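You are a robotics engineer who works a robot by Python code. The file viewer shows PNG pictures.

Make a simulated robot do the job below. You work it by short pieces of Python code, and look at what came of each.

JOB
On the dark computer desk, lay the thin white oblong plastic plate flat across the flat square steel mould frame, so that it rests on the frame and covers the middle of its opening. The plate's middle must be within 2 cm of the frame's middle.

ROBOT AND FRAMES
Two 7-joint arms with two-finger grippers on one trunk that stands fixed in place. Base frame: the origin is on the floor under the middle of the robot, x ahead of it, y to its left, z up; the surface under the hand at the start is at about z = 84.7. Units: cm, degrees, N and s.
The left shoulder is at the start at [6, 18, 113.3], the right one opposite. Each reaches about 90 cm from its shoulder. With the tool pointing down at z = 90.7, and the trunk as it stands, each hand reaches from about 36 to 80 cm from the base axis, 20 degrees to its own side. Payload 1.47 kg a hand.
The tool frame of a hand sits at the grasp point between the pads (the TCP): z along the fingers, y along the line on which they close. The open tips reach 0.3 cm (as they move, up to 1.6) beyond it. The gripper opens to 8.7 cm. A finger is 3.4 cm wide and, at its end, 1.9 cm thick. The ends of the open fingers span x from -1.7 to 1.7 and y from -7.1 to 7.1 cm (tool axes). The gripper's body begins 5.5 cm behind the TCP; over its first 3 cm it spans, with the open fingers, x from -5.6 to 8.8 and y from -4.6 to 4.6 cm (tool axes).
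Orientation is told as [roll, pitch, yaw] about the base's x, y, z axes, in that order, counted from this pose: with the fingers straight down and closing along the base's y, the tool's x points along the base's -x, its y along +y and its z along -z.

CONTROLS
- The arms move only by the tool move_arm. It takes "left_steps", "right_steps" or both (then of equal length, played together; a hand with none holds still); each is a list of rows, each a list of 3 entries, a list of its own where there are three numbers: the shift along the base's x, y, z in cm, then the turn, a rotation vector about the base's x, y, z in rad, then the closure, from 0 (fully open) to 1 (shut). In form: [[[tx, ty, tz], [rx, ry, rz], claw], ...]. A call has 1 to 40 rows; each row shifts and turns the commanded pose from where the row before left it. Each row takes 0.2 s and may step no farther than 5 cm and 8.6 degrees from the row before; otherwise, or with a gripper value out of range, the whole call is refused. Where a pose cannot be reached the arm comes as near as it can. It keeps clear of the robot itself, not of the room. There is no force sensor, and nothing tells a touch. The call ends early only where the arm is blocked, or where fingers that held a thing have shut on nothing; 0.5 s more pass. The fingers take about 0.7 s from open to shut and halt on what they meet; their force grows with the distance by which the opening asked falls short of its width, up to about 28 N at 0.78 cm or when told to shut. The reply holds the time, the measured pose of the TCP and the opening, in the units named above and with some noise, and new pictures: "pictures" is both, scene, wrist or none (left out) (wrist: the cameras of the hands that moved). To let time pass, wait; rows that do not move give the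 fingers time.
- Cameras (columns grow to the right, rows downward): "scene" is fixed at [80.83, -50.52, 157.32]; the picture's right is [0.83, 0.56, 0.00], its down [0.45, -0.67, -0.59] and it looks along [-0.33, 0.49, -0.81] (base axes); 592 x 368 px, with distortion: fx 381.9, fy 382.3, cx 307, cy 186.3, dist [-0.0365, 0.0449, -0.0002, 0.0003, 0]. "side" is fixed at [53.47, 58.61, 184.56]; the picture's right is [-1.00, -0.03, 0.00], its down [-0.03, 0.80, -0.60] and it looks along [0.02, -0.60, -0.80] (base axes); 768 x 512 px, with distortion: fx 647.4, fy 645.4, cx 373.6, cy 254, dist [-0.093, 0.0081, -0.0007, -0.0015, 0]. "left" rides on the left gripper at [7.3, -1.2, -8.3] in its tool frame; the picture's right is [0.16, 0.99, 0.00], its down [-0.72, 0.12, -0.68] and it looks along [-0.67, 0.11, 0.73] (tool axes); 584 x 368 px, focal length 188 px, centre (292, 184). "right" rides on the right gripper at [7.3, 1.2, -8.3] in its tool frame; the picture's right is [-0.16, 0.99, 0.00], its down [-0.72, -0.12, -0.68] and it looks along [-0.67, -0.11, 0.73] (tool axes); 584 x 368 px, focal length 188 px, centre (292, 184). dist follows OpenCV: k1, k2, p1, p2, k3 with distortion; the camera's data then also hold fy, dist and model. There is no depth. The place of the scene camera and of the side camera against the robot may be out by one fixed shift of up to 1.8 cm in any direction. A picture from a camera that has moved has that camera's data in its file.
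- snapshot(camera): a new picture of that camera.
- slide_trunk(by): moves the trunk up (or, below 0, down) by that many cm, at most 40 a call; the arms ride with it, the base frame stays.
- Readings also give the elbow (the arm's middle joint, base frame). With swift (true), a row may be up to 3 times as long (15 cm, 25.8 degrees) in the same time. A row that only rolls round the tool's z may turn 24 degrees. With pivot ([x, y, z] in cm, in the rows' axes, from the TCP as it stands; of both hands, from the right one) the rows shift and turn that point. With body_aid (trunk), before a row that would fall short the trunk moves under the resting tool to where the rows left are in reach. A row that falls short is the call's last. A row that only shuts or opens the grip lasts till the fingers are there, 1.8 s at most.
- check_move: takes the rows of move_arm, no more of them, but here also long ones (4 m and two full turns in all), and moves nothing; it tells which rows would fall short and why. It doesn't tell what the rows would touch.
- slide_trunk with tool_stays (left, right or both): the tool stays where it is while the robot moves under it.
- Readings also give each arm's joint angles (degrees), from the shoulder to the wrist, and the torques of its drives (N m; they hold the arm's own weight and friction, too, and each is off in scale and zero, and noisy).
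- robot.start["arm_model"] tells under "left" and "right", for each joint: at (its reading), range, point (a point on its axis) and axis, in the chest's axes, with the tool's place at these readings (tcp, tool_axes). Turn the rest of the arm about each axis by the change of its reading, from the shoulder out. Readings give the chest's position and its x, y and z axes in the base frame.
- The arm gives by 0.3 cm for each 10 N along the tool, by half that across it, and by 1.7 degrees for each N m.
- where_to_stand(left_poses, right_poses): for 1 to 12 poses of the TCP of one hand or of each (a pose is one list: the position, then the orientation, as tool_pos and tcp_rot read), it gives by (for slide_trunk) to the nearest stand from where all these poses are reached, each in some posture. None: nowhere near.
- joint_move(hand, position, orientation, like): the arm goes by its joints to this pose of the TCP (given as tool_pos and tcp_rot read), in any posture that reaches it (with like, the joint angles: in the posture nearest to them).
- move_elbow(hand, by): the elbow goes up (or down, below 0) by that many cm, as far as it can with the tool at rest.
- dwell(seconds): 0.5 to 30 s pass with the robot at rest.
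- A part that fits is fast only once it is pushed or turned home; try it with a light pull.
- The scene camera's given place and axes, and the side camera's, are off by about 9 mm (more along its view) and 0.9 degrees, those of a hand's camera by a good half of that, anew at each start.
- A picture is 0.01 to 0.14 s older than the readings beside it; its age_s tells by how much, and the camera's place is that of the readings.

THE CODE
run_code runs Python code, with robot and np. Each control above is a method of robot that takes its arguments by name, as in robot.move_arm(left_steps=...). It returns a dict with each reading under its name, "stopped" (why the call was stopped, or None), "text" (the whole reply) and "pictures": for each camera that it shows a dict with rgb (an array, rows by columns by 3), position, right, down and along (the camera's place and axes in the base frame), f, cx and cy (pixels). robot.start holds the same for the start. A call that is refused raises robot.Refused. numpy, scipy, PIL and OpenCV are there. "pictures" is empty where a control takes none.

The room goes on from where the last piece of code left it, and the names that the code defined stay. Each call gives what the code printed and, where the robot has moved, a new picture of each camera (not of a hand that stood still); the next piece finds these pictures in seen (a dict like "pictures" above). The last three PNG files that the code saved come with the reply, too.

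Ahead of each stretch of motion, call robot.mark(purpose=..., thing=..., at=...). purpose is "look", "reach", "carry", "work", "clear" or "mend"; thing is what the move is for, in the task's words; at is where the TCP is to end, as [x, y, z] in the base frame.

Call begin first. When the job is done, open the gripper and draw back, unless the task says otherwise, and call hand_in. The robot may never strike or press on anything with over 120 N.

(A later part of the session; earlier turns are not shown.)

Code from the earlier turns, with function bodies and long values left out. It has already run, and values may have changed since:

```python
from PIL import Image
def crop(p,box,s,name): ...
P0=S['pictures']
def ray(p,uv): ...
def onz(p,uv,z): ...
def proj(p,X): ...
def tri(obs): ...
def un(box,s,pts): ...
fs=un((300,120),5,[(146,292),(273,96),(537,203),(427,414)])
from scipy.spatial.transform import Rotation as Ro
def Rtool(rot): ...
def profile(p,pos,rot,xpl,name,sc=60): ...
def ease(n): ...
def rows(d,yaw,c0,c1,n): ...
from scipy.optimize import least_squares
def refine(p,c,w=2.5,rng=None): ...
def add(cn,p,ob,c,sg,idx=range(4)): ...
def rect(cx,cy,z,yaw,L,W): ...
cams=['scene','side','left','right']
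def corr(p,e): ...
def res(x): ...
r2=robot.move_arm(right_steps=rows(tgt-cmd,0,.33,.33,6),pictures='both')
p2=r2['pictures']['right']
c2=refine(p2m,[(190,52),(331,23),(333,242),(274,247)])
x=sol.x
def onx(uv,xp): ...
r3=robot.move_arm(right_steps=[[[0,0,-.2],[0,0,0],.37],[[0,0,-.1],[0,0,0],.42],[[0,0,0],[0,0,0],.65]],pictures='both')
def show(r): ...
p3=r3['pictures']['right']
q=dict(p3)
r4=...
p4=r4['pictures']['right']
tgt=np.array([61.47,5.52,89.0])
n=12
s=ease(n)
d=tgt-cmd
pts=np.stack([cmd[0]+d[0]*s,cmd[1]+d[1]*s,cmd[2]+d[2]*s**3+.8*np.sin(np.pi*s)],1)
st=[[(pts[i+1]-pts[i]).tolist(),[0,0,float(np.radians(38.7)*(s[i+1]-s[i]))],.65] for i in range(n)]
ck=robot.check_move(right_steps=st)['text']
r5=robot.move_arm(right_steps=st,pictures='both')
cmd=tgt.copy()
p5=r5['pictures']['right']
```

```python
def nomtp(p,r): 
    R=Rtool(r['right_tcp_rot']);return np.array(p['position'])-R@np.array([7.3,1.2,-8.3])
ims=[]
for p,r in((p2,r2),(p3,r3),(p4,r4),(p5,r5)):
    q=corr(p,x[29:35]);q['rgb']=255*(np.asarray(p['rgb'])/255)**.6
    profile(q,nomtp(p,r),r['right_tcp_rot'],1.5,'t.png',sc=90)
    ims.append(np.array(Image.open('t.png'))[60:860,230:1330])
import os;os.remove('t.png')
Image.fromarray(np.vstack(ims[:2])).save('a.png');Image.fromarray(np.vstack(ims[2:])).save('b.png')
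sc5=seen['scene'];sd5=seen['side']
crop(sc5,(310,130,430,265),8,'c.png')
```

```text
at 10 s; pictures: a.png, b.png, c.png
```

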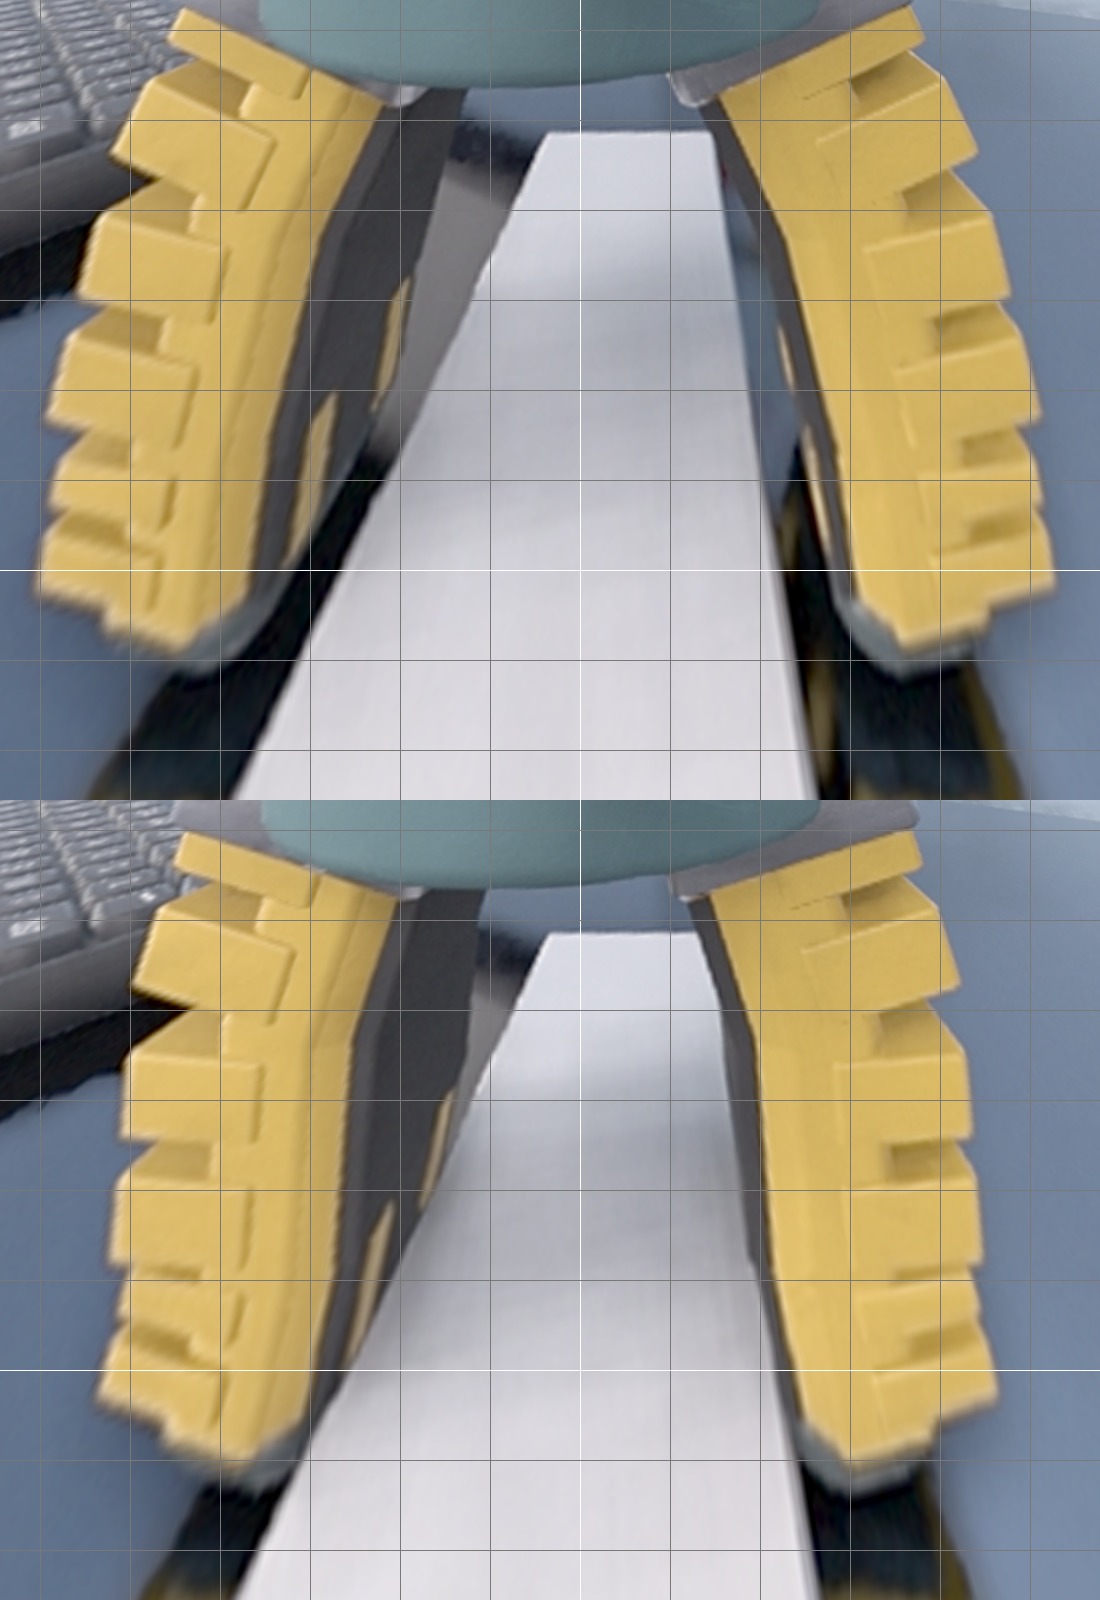

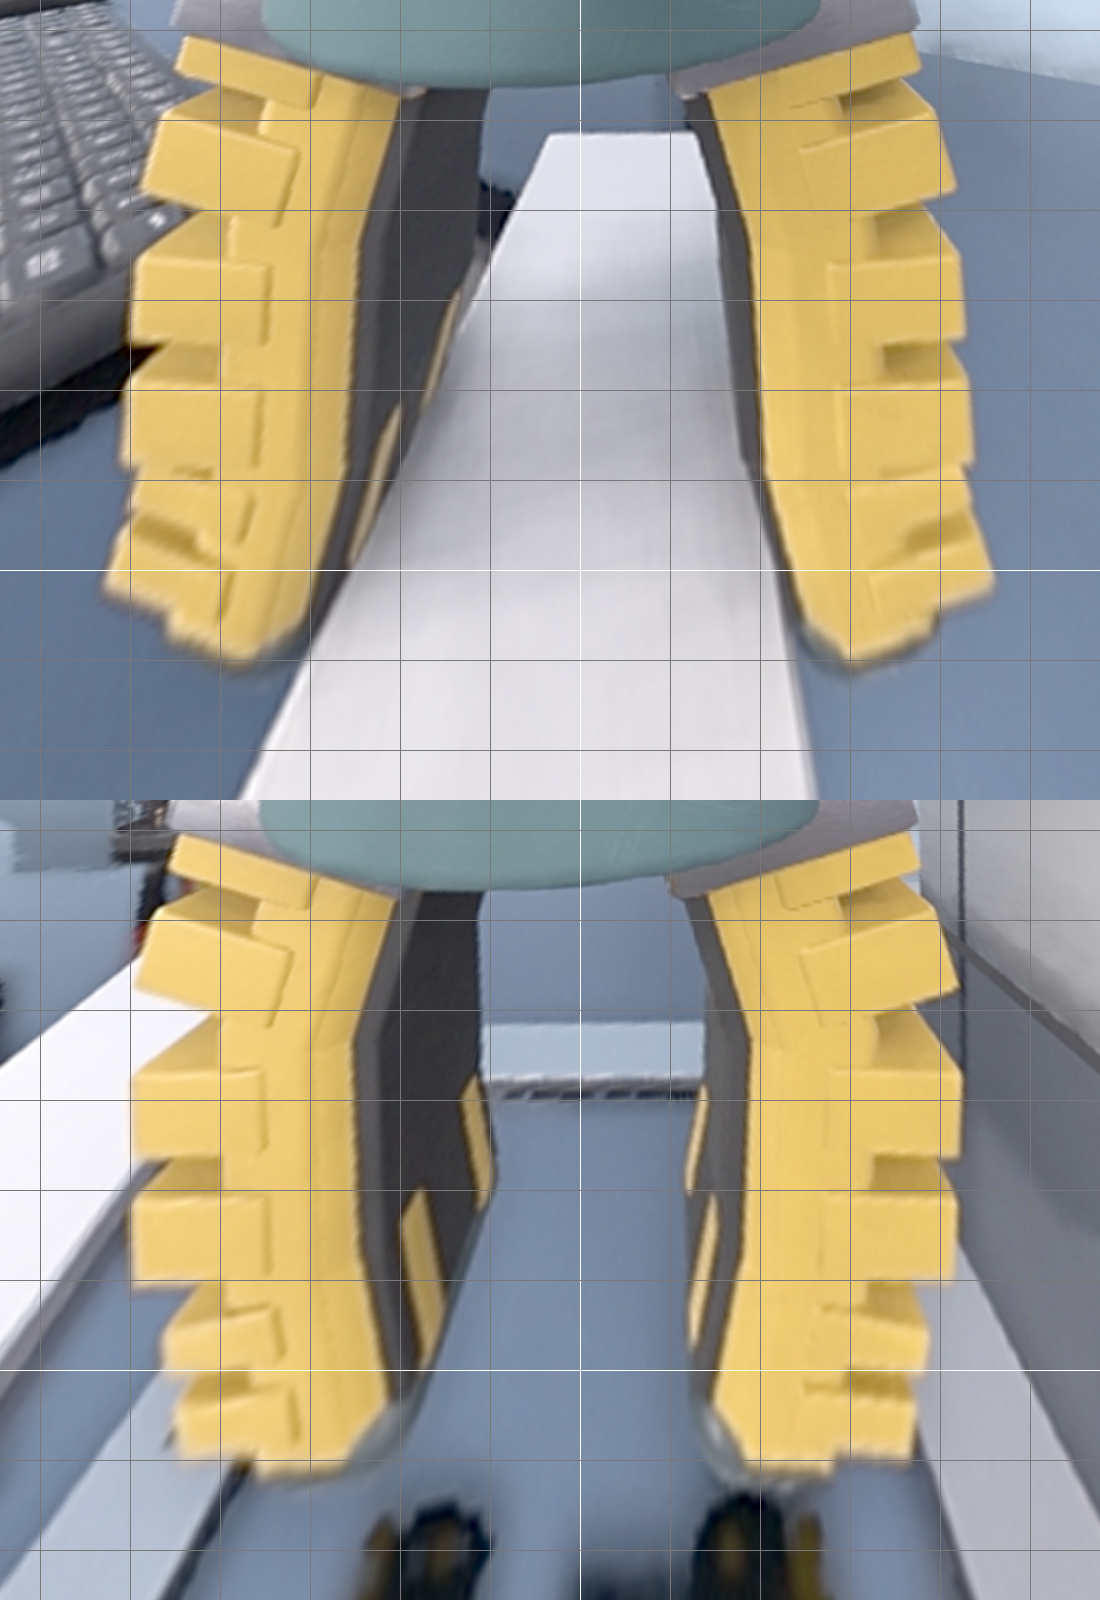

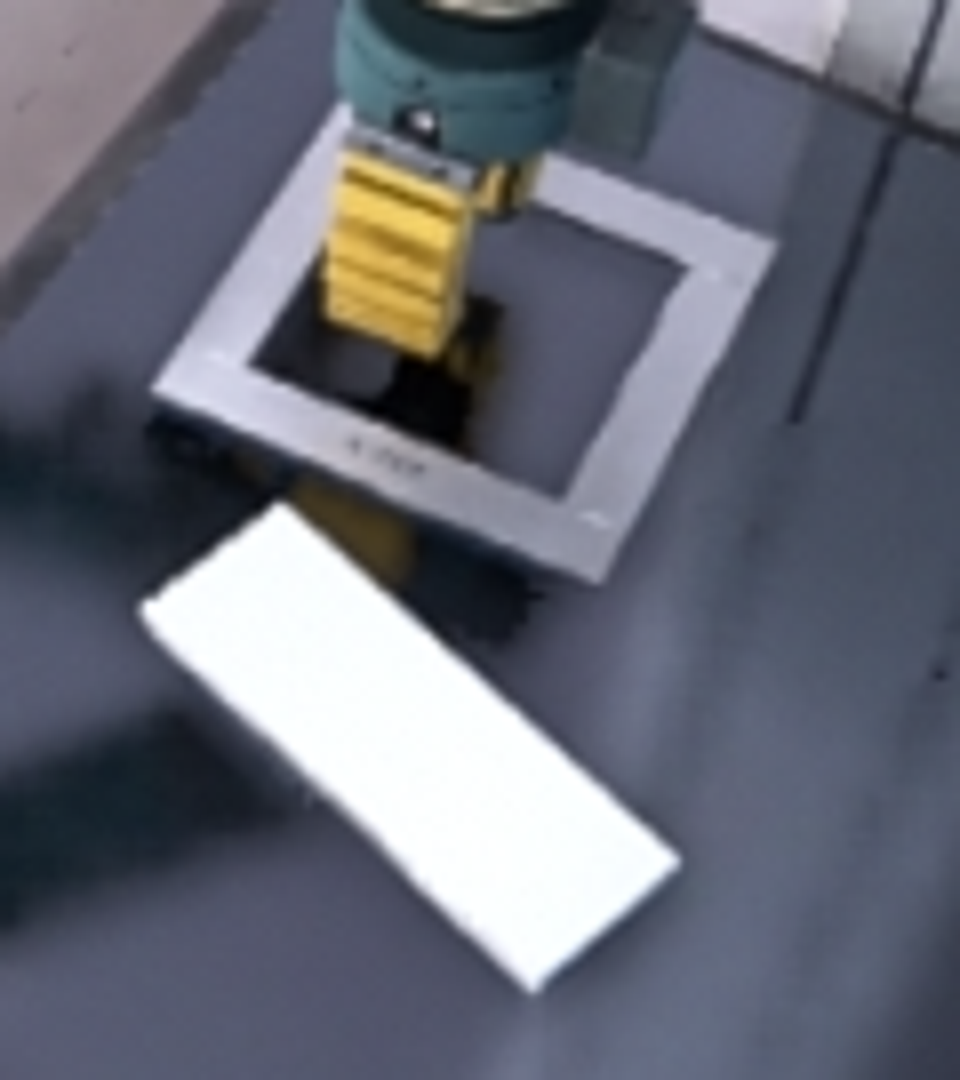

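```python
add('right',p5,'f',un((90,0),3,[(158,218),(991,66)]),.5,[0,1])
sol=least_squares(res,x);x=sol.x
print(sol.cost,len(sol.fun));print(x[:6],np.degrees(x[3]));print(x[6:11],np.degrees(x[9]));print(x[11:].reshape(4,6))
E={c:x[11+6*i:17+6*i] for i,c in enumerate(cams)}
cs=refine(sc5,un((310,130),8,[(137,604),(281,500),(682,860),(531,995)]),2)
o2=[('scene',sc5,i,cs[i],.4) for i in range(4)]+[('right',p5,0,np.array([79.5,146.5]),1.),('right',p5,1,un((90,0),3,[(219,478)])[0],.6)]
def fitplate(o2,y0):
    f=lambda y:np.concatenate([(proj(corr(p,E[c]),rect(*y,x[4],x[5])[i])[0]-uv)/sg for c,p,i,uv,sg in o2])
    s_=least_squares(f,y0);return s_.x,s_.cost
y,cst=fitplate(o2,[66,-8,85.8,-.25]);print(y,np.degrees(y[3]),cst)
print(rect(*y,x[4],x[5]));print(rect(*x[6:11],x[10]))
print('frame now vs start in scene',refine(P0['scene'],fs,2)[[0,2,3]],un((310,130),8,[(151,387),(779,243),(599,584)]))
```

```text
32.35252856082512 114
[ 73.19 -20.9   85.83  -0.6   15.09   5.45] -34.23427246209233
[62.81  5.61 85.42  0.07 13.99] 4.206588509944596
[[ 1.65 -0.16  1.49  0.44 -0.31 -0.69]
 [-0.19  0.35 -0.74 -0.15  0.02 -0.37]
 [-0.1   0.07 -0.66  0.05  0.08  0.35]
 [ 0.03 -0.04  0.59 -0.03 -0.12 -0.01]]
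[68.08 -8.19 85.76 -0.28] -16.134075830239375 11.660656027592397
[[ 60.07  -8.71  85.76]
 [ 61.59  -3.47  85.76]
 [ 76.09  -7.66  85.76]
 [ 74.57 -12.9   85.76]]
[[56.34 -1.88 85.42]
 [55.32 12.07 85.42]
 [69.27 13.1  85.42]
 [70.3  -0.86 85.42]]
frame now vs start in scene [[328.24 178.28]
 [406.89 159.9 ]
 [384.56 202.73]] [array([328.44, 177.94]), array([406.94, 159.94]), array([384.44, 202.56])]
at 10 s; pictures: none, as the robot has not moved
```

```python
print(proj(corr(sd5,E['side']),rect(*y,x[4],x[5])))
tgt=np.array([68.05,-8.05,86.9]);ab=np.array([68.05,-8.05,89.0])
n=7;s=ease(n);d=ab-cmd
pts=np.stack([cmd[0]+d[0]*s,cmd[1]+d[1]*s,cmd[2]+1.2*np.sin(np.pi*np.linspace(0,1,n+1))],1)
st=[[(pts[i+1]-pts[i]).tolist(),[0,0,float(np.radians(-20.6)*(s[i+1]-s[i]))],float(.65-.37*min(1,(i+1)/3))] for i in range(n)]
st+=[[[0,0,dz],[0,0,0],.28] for dz in(-.9,-.8,-.4)]
robot.mark(purpose='mend',thing='white plastic plate',at=tgt.tolist())
r6=robot.move_arm(right_steps=st,pictures='both'); cmd=tgt.copy()
show(r6)
p6=r6['pictures']['right']
def prof(p,r,name):
    q=corr(p,E['right']);q['rgb']=255*(np.asarray(p['rgb'])/255)**.6
    profile(q,nomtp(p,r),r['right_tcp_rot'],1.6,name,sc=80)
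prof(p6,r6,'a.png')
```

```text
[[351.63 282.25]
 [341.86 305.82]
 [265.25 284.97]
 [276.67 262.49]]
stopped None
right_tool_pos [68.01, -7.98, 86.87]
right_tcp_rot [0.0, -0.4, -15.7]
right_gripper_width 6.45
right_joint torques [-10.15, -22.17, 0.89, -9.99, -0.07, 0.18, 0.2]
right_joint angles [-13.3, 69.1, -13.5, 64.6, -9.6, 49.9, 30.2]
at 13 s; pictures: scene, right, side, a.png
```

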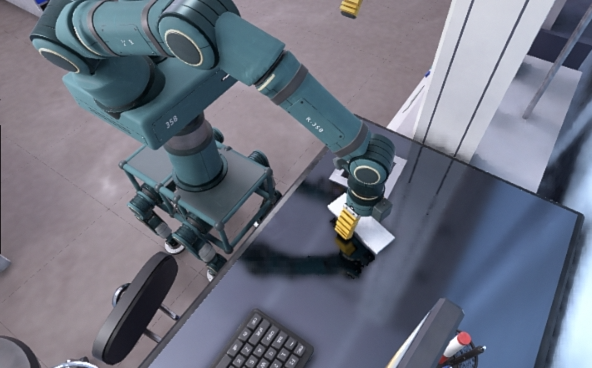

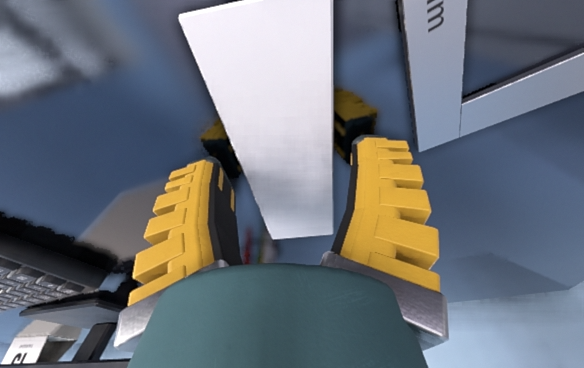

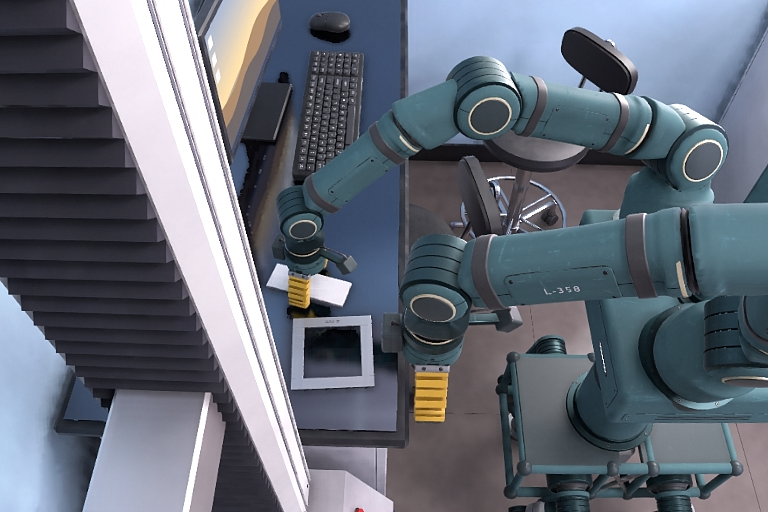

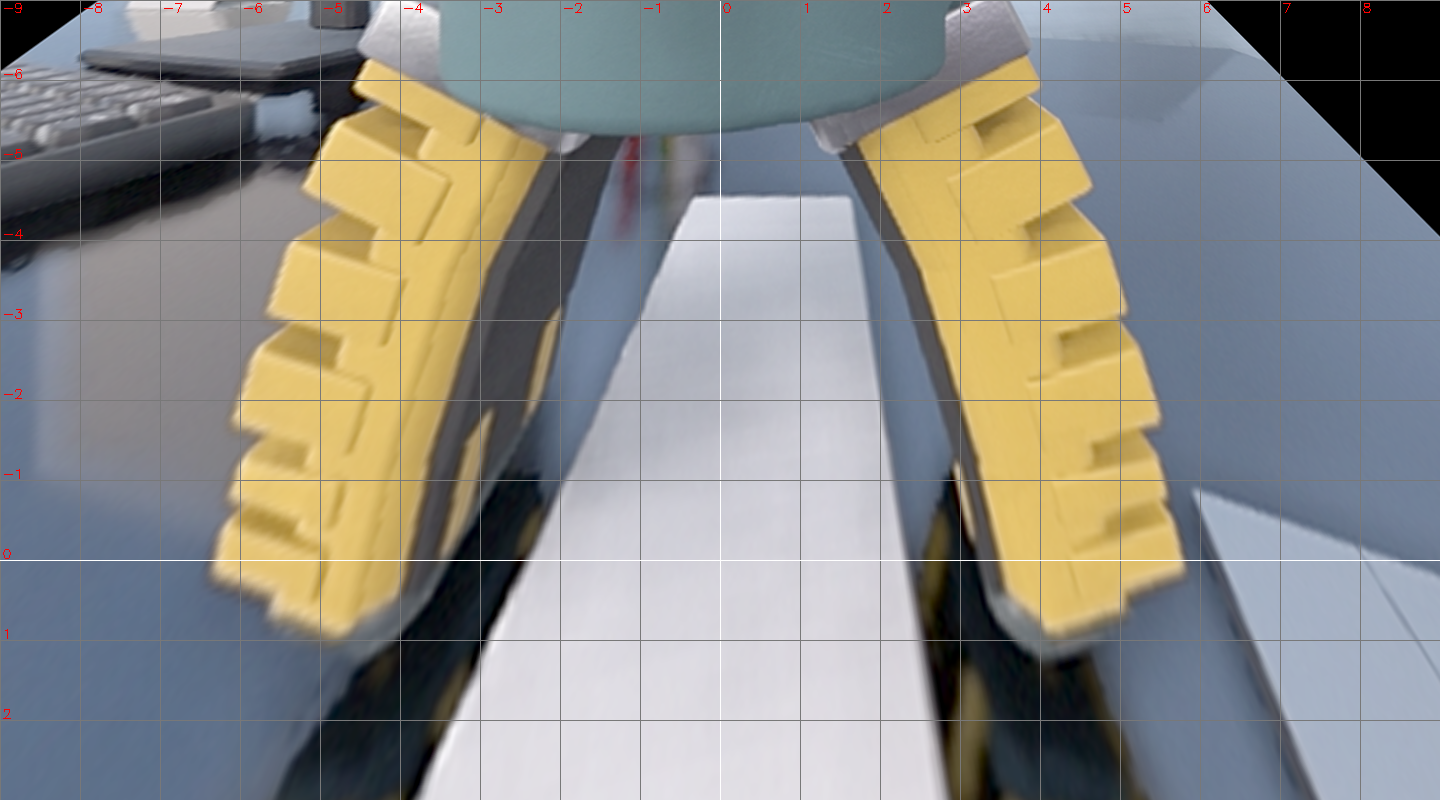

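```python
tgt=cmd+[0,0,-.5]
robot.mark(purpose='mend',thing='white plastic plate',at=tgt.tolist())
r7=robot.move_arm(right_steps=[[[0,0,-.3],[0,0,0],.36],[[0,0,-.2],[0,0,0],.36]],pictures='wrist'); cmd=tgt.copy()
show(r7);p7=r7['pictures']['right'];prof(p7,r7,'a.png')
def held(p,r,c0=[(178,13),(333,-14),(332,234),(271,239)]):
    c=refine(p,c0,4,rng=[(.05,.3),(.15,.5),(.2,.8),(.5,.95)])
    q=corr(p,E['right']);R=Rtool(r['right_tcp_rot']);t=nomtp(p,r)
    def G(v):
        B=rect(0,0,0,0,x[4],x[5]);return B@Ro.from_euler('xyz',v[3:],degrees=True).as_matrix().T+v[:3]
    s_=least_squares(lambda v:(proj(q,G(v))-c).ravel(),np.r_[t-[0,0,1],0,0,r['right_tcp_rot'][2]])
    print('corners',c.ravel(),'pose',s_.x,'in tool',(s_.x[:3]-t)@R,'cost',round(s_.cost,2));return s_.x
held(p6,r6);held(p7,r7)
```

```text
stopped None
right_tool_pos [68.05, -8.01, 86.45]
right_tcp_rot [0.0, -0.4, -15.7]
right_gripper_width 5.69
right_joint torques [-10.13, -21.25, 0.81, -9.37, -0.01, 0.32, 0.2]
right_joint angles [-13.2, 69.5, -13.5, 64.5, -9.7, 49.6, 30.2]
corners [175.89  14.31 332.59 -20.32 333.04 234.08 271.69 239.1 ] pose [ 68.16  -8.19  85.71   0.17  -0.06 -16.12] in tool [-0.1  -0.2   1.11] cost 0.07
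corners [180.28  12.41 334.95 -21.39 333.91 237.86 258.7  244.02] pose [ 68.03  -8.24  85.48   1.    -2.79 -17.69] in tool [-0.02 -0.3   0.99] cost 54.18
at 14 s; pictures: scene, right, side, a.png
```

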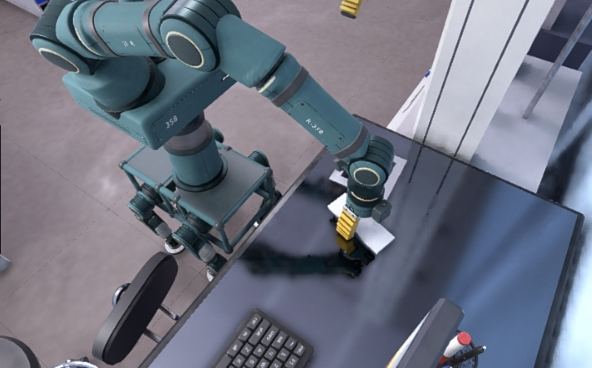

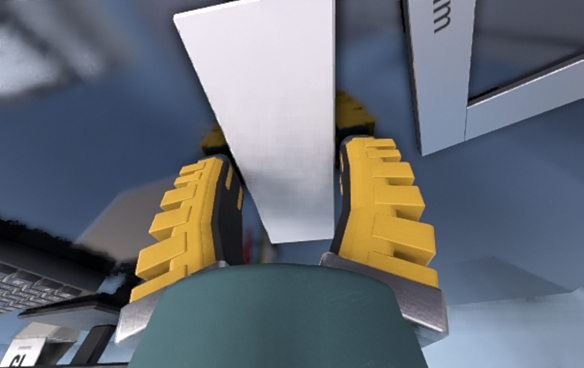

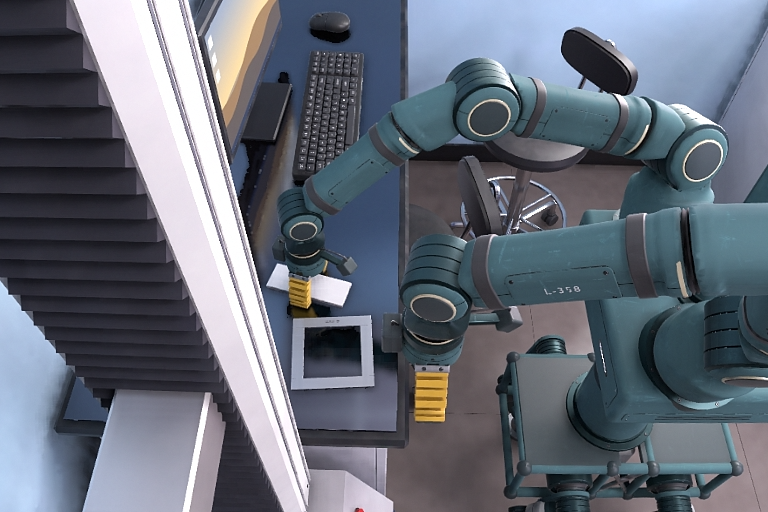

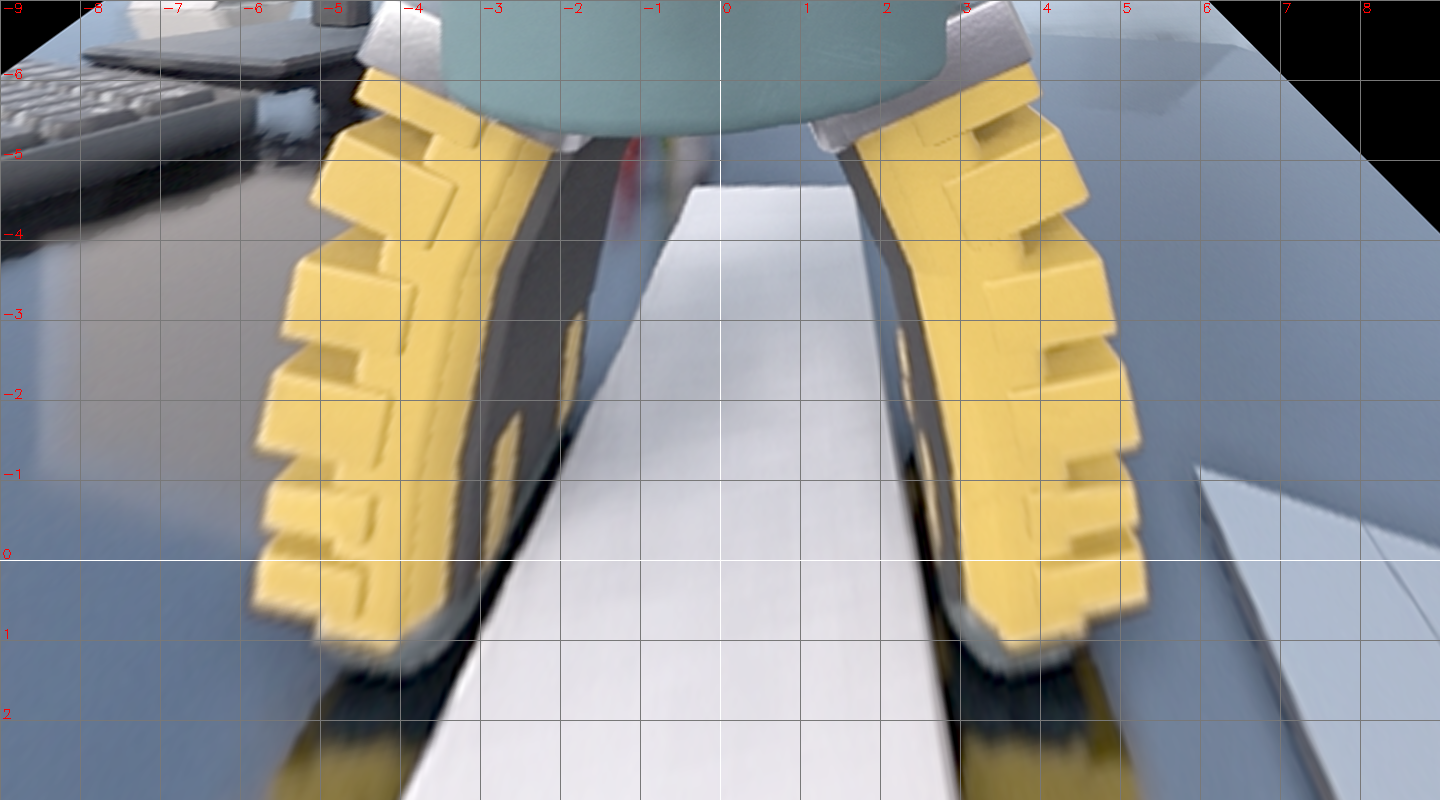

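```python
tgt=cmd+[0,0,-.12]
robot.mark(purpose='mend',thing='white plastic plate',at=tgt.tolist())
r8=robot.move_arm(right_steps=[[[0,0,-.12],[0,0,0],.36],[[0,0,0],[0,0,0],.48]],pictures='wrist'); cmd=tgt.copy()
show(r8);p8=r8['pictures']['right'];prof(p8,r8,'a.png')
c7=[(171,14),(335,-22),(334,238),(271,243)]
held(p7,r7,c7);held(p8,r8,c7)
```

```text
stopped None
right_tool_pos [67.9, -8.05, 86.46]
right_tcp_rot [0.0, -0.1, -15.8]
right_gripper_width 4.93
right_joint torques [-10.27, -17.39, 1.38, -7.82, 0.32, 0.26, 0.24]
right_joint angles [-13.1, 69.5, -13.4, 64.3, -9.6, 49.9, 30.1]
corners [170.63  14.57 334.71 -21.48 334.32 238.2  270.97 242.95] pose [ 68.13  -8.14  85.74   0.47   0.09 -16.05] in tool [-0.08 -0.17  0.73] cost 0.09
corners [170.18  15.09 331.76 -21.35 333.74 237.11 271.02 242.49] pose [ 68.11  -8.21  85.78  -0.07   0.1  -15.78] in tool [-0.1  -0.2   0.81] cost 0.03
at 15 s; pictures: scene, right, side, a.png
```

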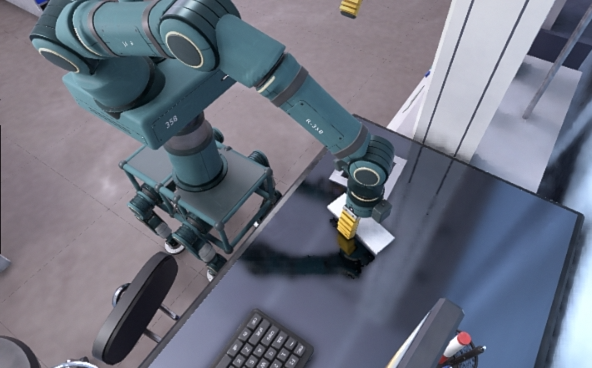

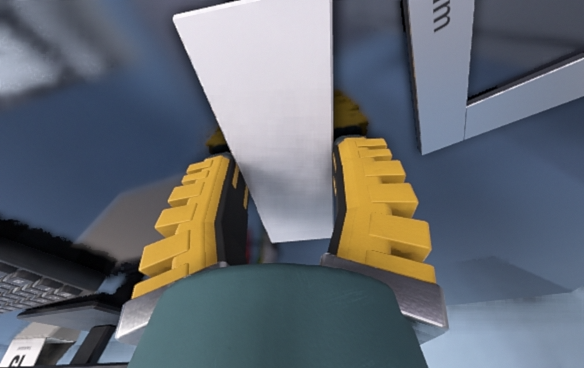

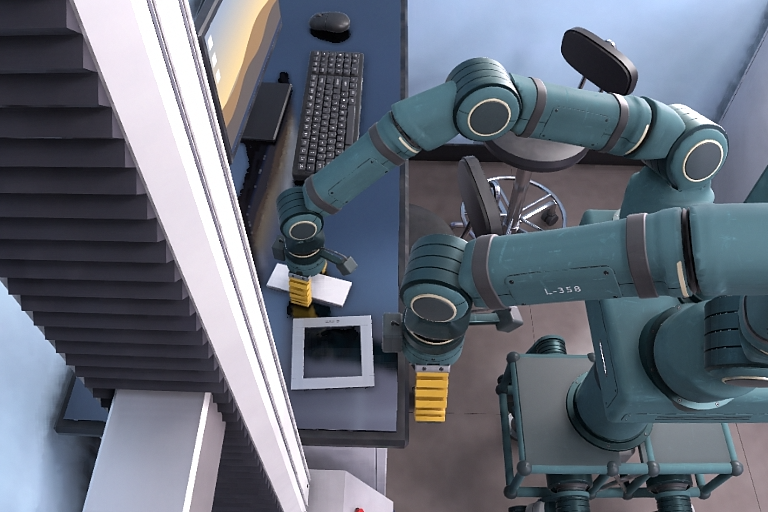

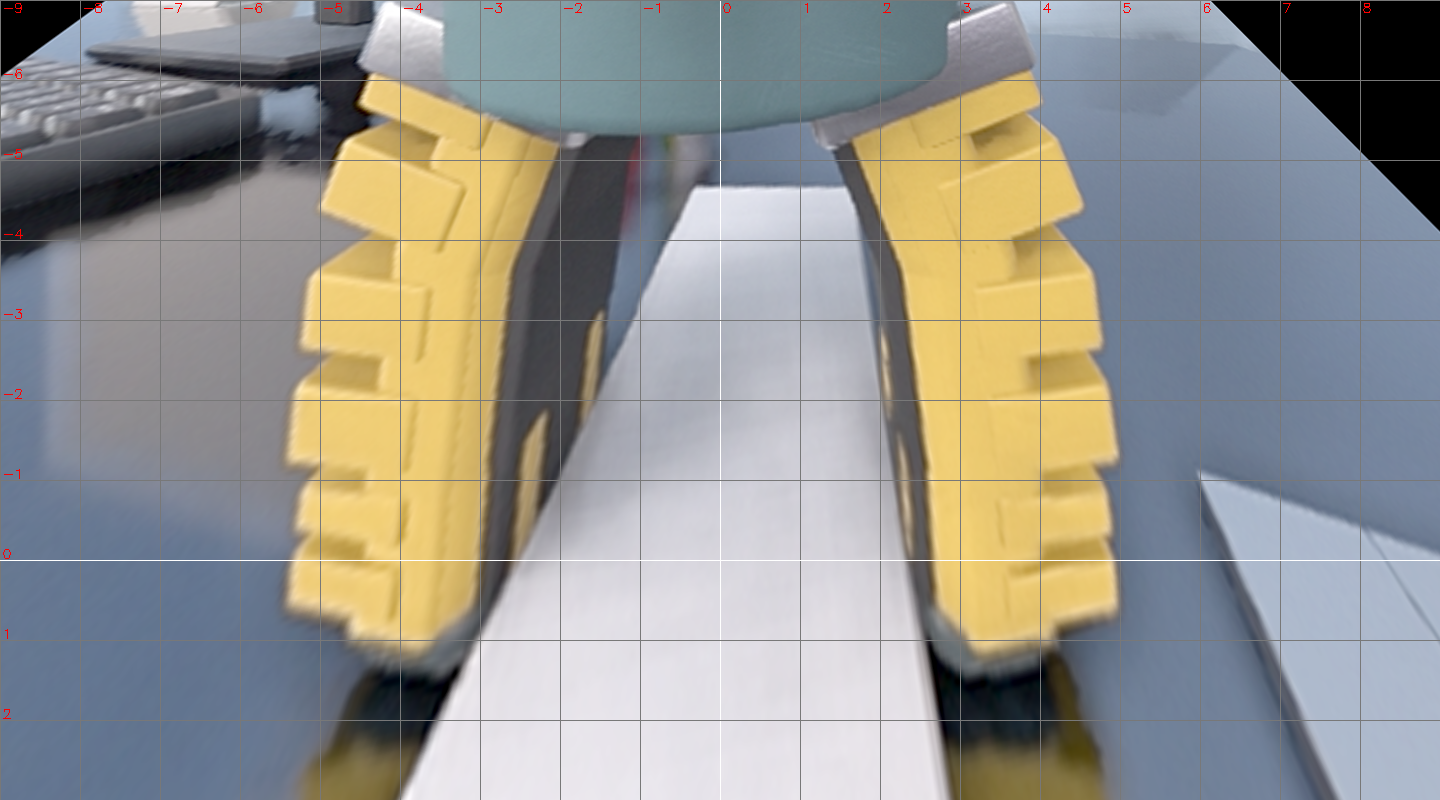

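```python
tgt=cmd+[0,0,2.0]
robot.mark(purpose='carry',thing='white plastic plate',at=tgt.tolist())
r9=robot.move_arm(right_steps=[[[0,0,dz],[0,0,0],.48] for dz in(.5,.9,.6)],pictures='wrist'); cmd=tgt.copy()
show(r9);p9=r9['pictures']['right']
```

```text
stopped None
right_tool_pos [68.05, -8.04, 88.26]
right_tcp_rot [0.3, 0.1, -15.7]
right_gripper_width 4.85
right_joint torques [-10.38, -21.19, 0.66, -10.78, -0.01, 0.33, 0.21]
right_joint angles [-13.6, 67.5, -13.2, 65.2, -9.4, 51.1, 30.0]
at 16 s; pictures: scene, right, side
```

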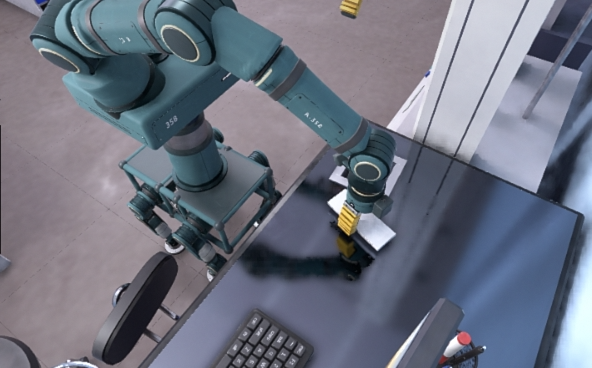

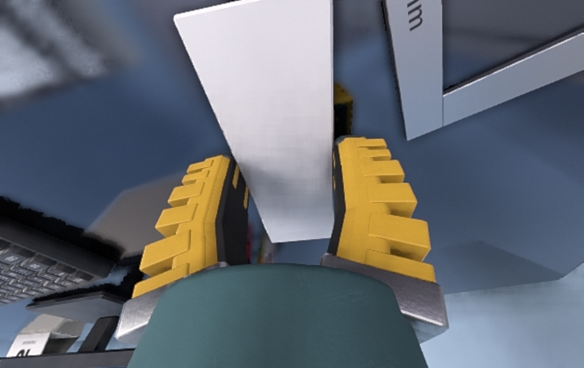

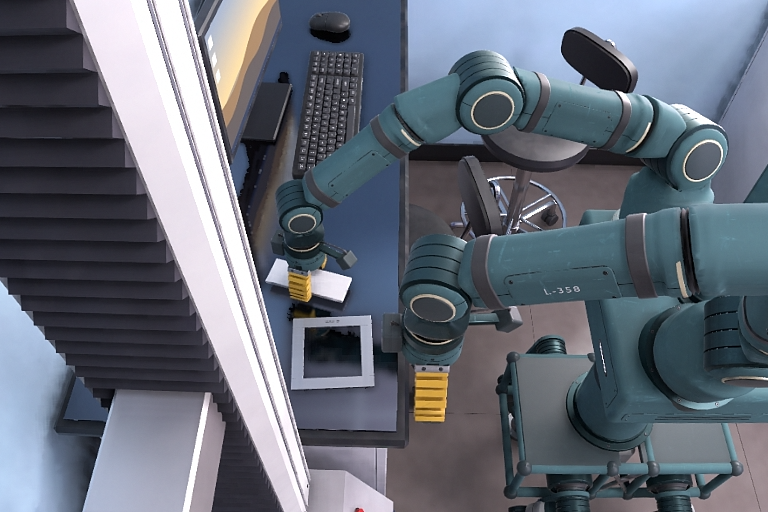

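```python
h9=held(p9,r9,c7);h9b=held(seen['right'],r9,c7);prof(seen['right'],r9,'a.png');print(cmd)
```

```text
corners [170.84  15.01 332.48 -21.67 333.05 237.   271.4  242.63] pose [ 68.11  -8.15  87.48   0.07   0.22 -16.07] in tool [-0.1  -0.23  0.81] cost 0.43
corners [170.79  14.89 332.48 -20.76 333.05 237.   271.4  242.63] pose [ 68.11  -8.16  87.48  -0.18   0.24 -16.15] in tool [-0.11 -0.24  0.81] cost 0.17
[68.05 -8.05 88.28]
at 16 s; pictures: a.png
```

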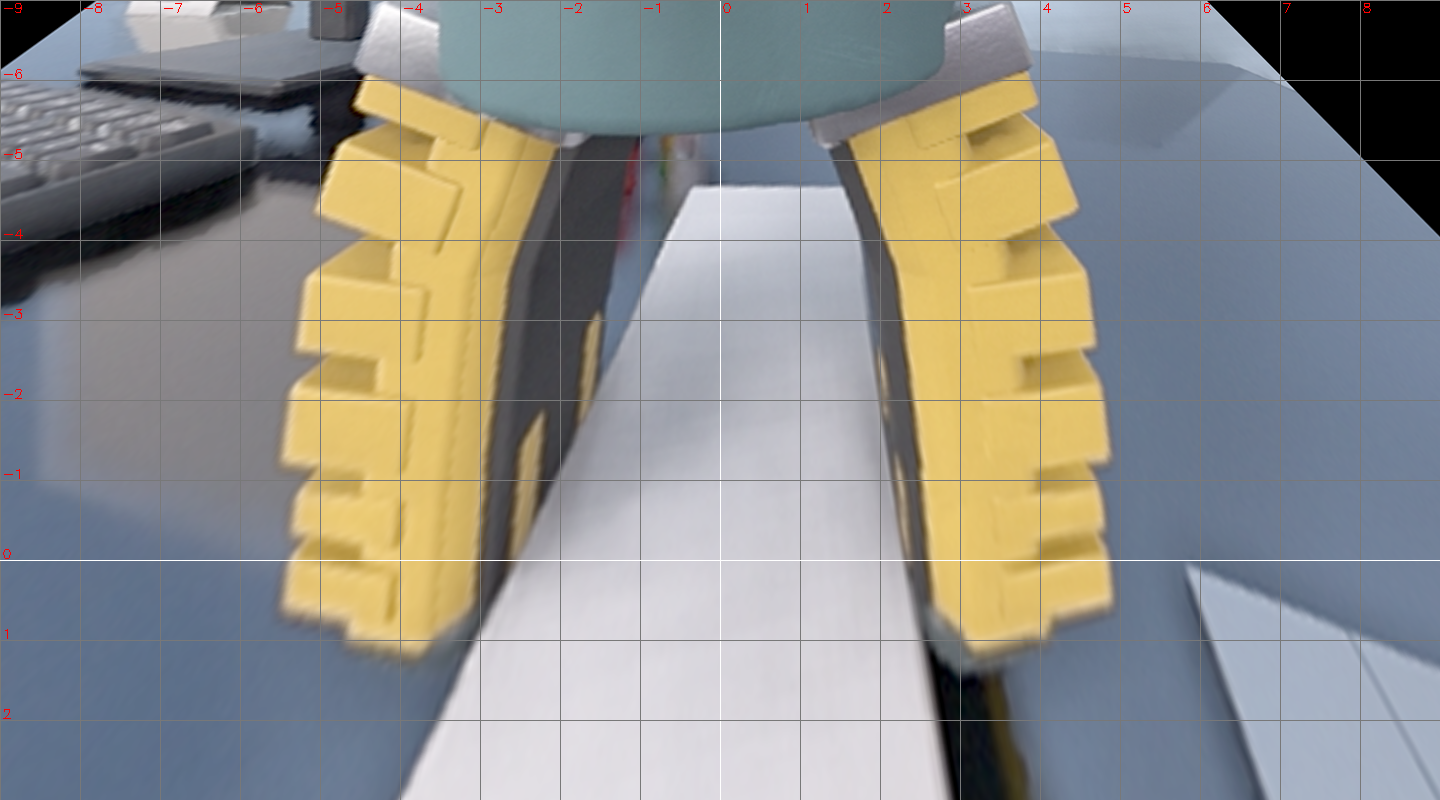

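```python
d=np.array([-5.3,13.72,0]);tgt=cmd+d+[0,0,-.7]
n=9;s=ease(n);t_=np.linspace(0,1,n+1)
pts=np.stack([cmd[0]+d[0]*s,cmd[1]+d[1]*s,cmd[2]+.4*np.sin(np.pi*t_)-.7*t_**5],1)
st=[[(pts[i+1]-pts[i]).tolist(),[0,0,float(np.radians(20.4)*(s[i+1]-s[i]))],.48] for i in range(n)]
robot.mark(purpose='carry',thing='white plastic plate',at=tgt.tolist())
r10=robot.move_arm(right_steps=st,pictures='wrist'); cmd=tgt.copy()
show(r10);p10=r10['pictures']['right']
```

```text
stopped None
right_tool_pos [62.78, 5.65, 87.53]
right_tcp_rot [-0.1, -0.1, 4.5]
right_gripper_width 4.85
right_joint torques [-9.65, -21.56, 1.78, -10.49, -0.08, 0.35, 0.18]
right_joint angles [-24.7, 70.5, -9.3, 69.5, -13.5, 48.3, 26.2]
at 18 s; pictures: scene, right, side
```

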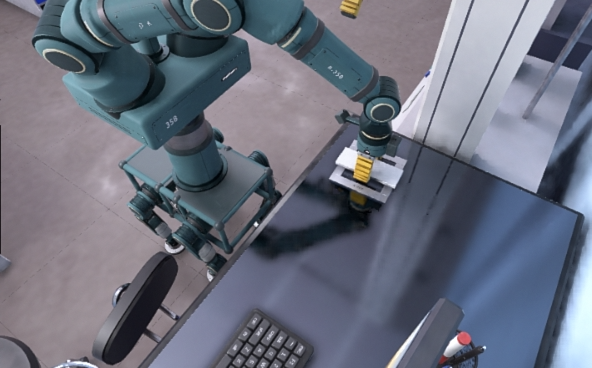

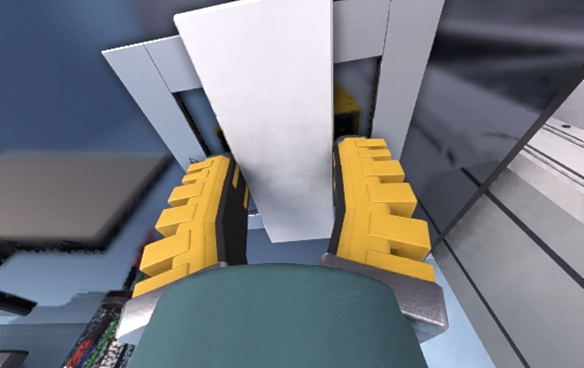

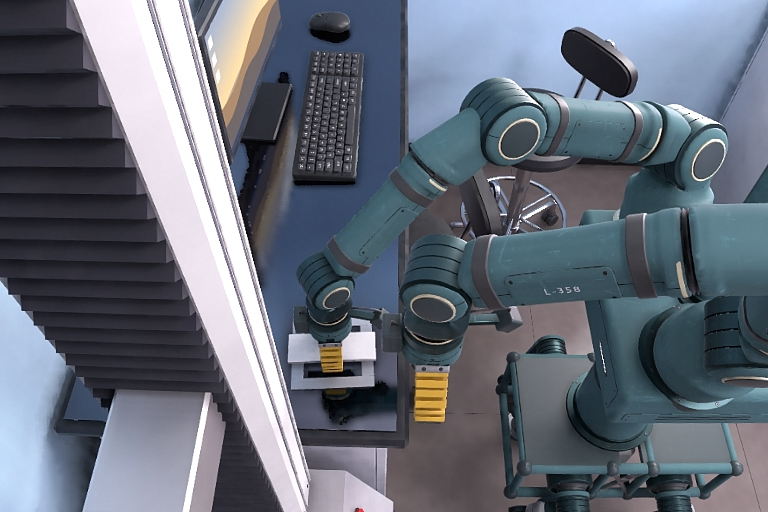

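```python
tgt=cmd+[0,0,-.75]
robot.mark(purpose='carry',thing='white plastic plate',at=tgt.tolist())
r11=robot.move_arm(right_steps=[[[0,0,dz],[0,0,0],.48] for dz in(-.35,-.27,-.13)],pictures='wrist'); cmd=tgt.copy()
show(r11);p11=r11['pictures']['right'];print(cmd);held(p11,r11,c7)
```

```text
stopped None
right_tool_pos [62.74, 5.69, 87.04]
right_tcp_rot [0.0, -0.2, 4.6]
right_gripper_width 4.95
right_joint torques [-8.38, -19.2, 1.15, -9.23, -0.1, 0.01, 0.14]
right_joint angles [-24.5, 71.0, -9.3, 69.4, -13.5, 47.8, 26.1]
[62.75  5.67 86.83]
corners [170.31  15.09 331.28 -21.44 334.49 237.38 270.62 242.16] pose [62.88  5.57 86.09  0.61 -0.13  4.54] in tool [-0.1  -0.22  0.81] cost 0.45
at 19 s; pictures: scene, right, side
```

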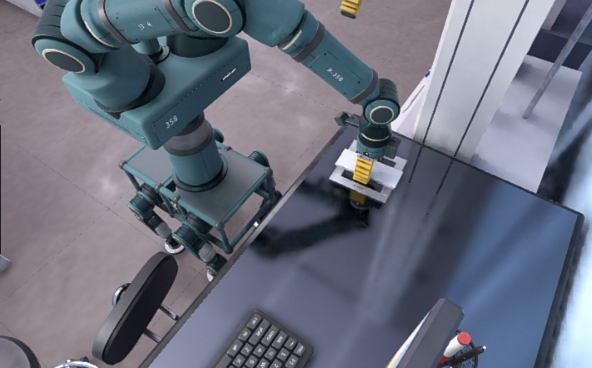

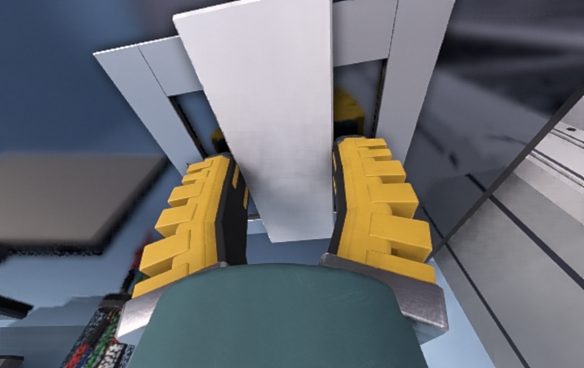

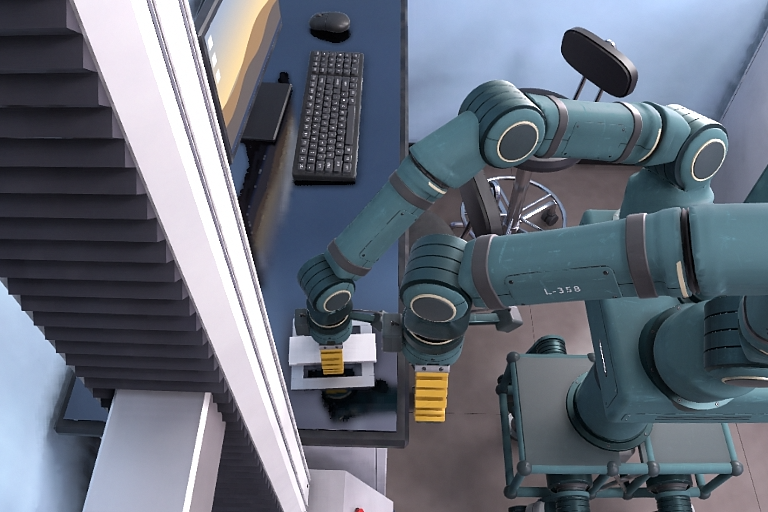

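```python
st=[[[0,0,0],[0,0,0],.3],[[0,0,.8],[0,0,0],.3],[[0,0,2],[0,0,0],.25],[[-.3,-.7,3.2],[0,0,0],.1],[[-.8,-2.3,3.4],[0,0,0],0],[[-1.2,-3.5,2.6],[0,0,0],0],[[-1.3,-3.8,1.7],[0,0,0],0],[[-1,-3,1],[0,0,0],0],[[-.4,-1.4,.3],[0,0,0],0]]
tgt=cmd+np.sum([a[0] for a in st],0)
robot.mark(purpose='clear',thing='white plastic plate',at=tgt.tolist())
r12=robot.move_arm(right_steps=st,pictures='both'); cmd=tgt.copy()
show(r12)
```

```text
stopped None
right_tool_pos [57.69, -9.03, 101.79]
right_tcp_rot [0.1, -0.3, 4.6]
right_gripper_width 8.66
right_joint torques [-8.47, -16.39, 1.69, -9.99, -0.11, 0.33, 0.22]
right_joint angles [-20.5, 40.7, -11.8, 94.9, -15.8, 49.8, 17.3]
at 21 s; pictures: scene, right, side
```

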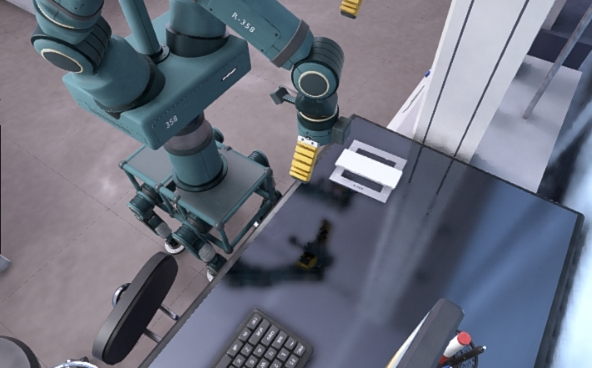

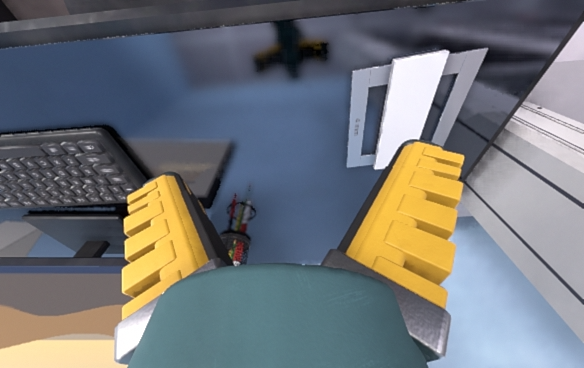

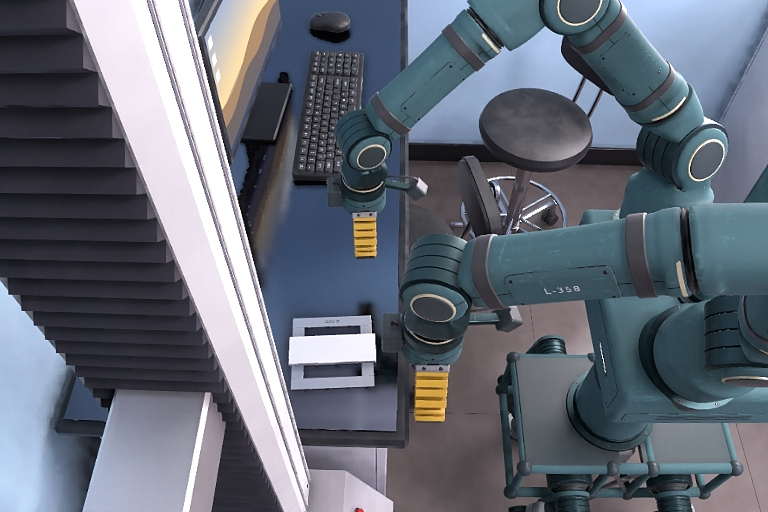

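```python
sc_,sd_=seen['scene'],seen['side']
y0=[62.85,5.6,86.15,np.radians(4.3)];o3=[]
for c,p in(('scene',sc_),('side',sd_)):
    cc=refine(p,proj(corr(p,E[c]),rect(*y0,x[4],x[5])),2)
    o3+=[(c,p,i,cc[i],.4) for i in range(4)]
yf,cst=fitplate(o3,y0);print(yf,np.degrees(yf[3]),cst,'offset from frame middle',yf[:2]-x[6:8])
crop(sc_,(315,125,425,215),9,'a.png');crop(sd_,(275,300,395,405),8,'b.png')
```

```text
[62.77  5.43 86.1   0.07] 4.294134388307591 8.627893731173774 offset from frame middle [-0.04 -0.18]
at 21 s; pictures: a.png, b.png
```

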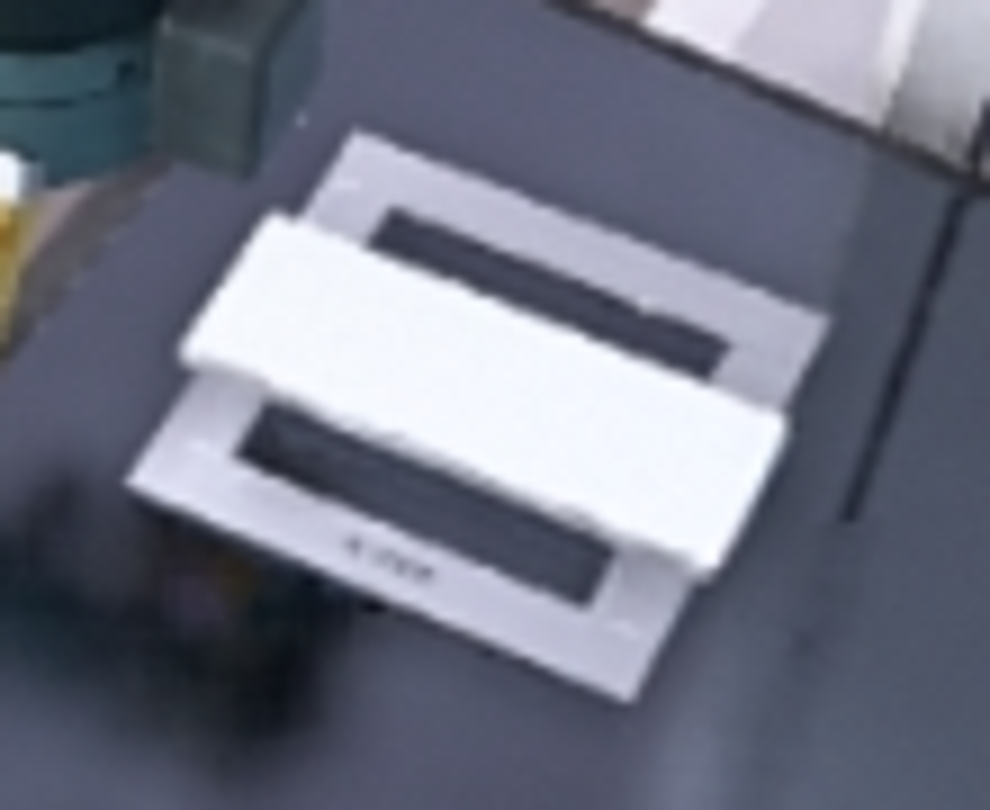

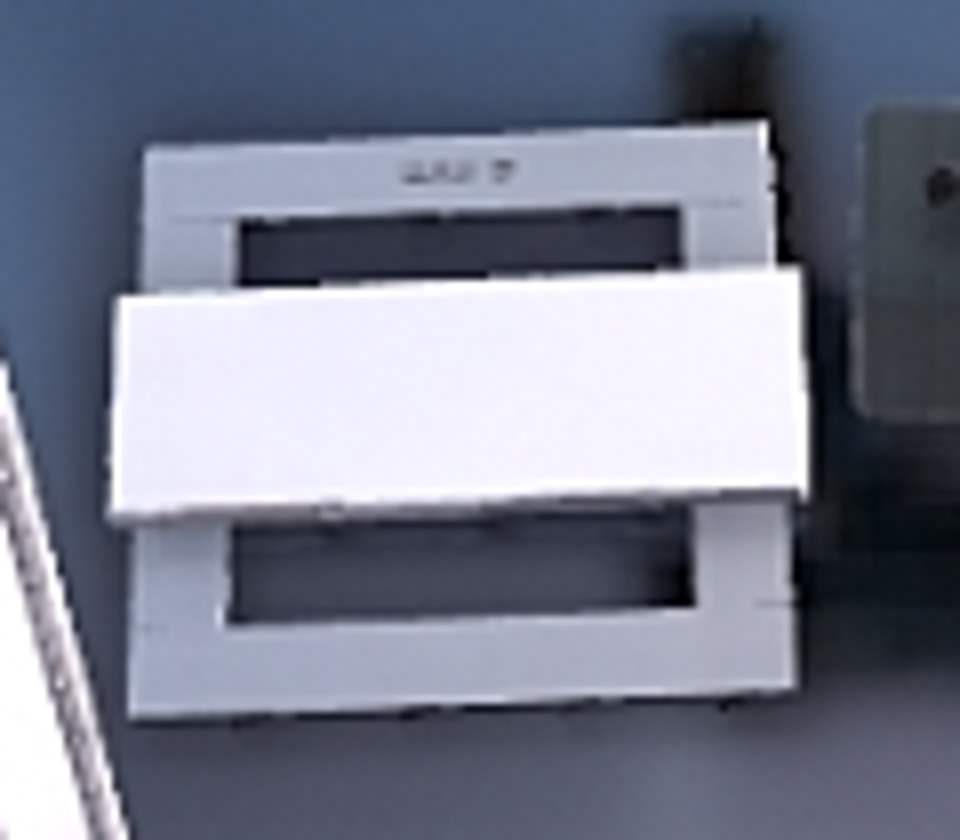

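Request:
hand_in()

```text
Handed in.
```

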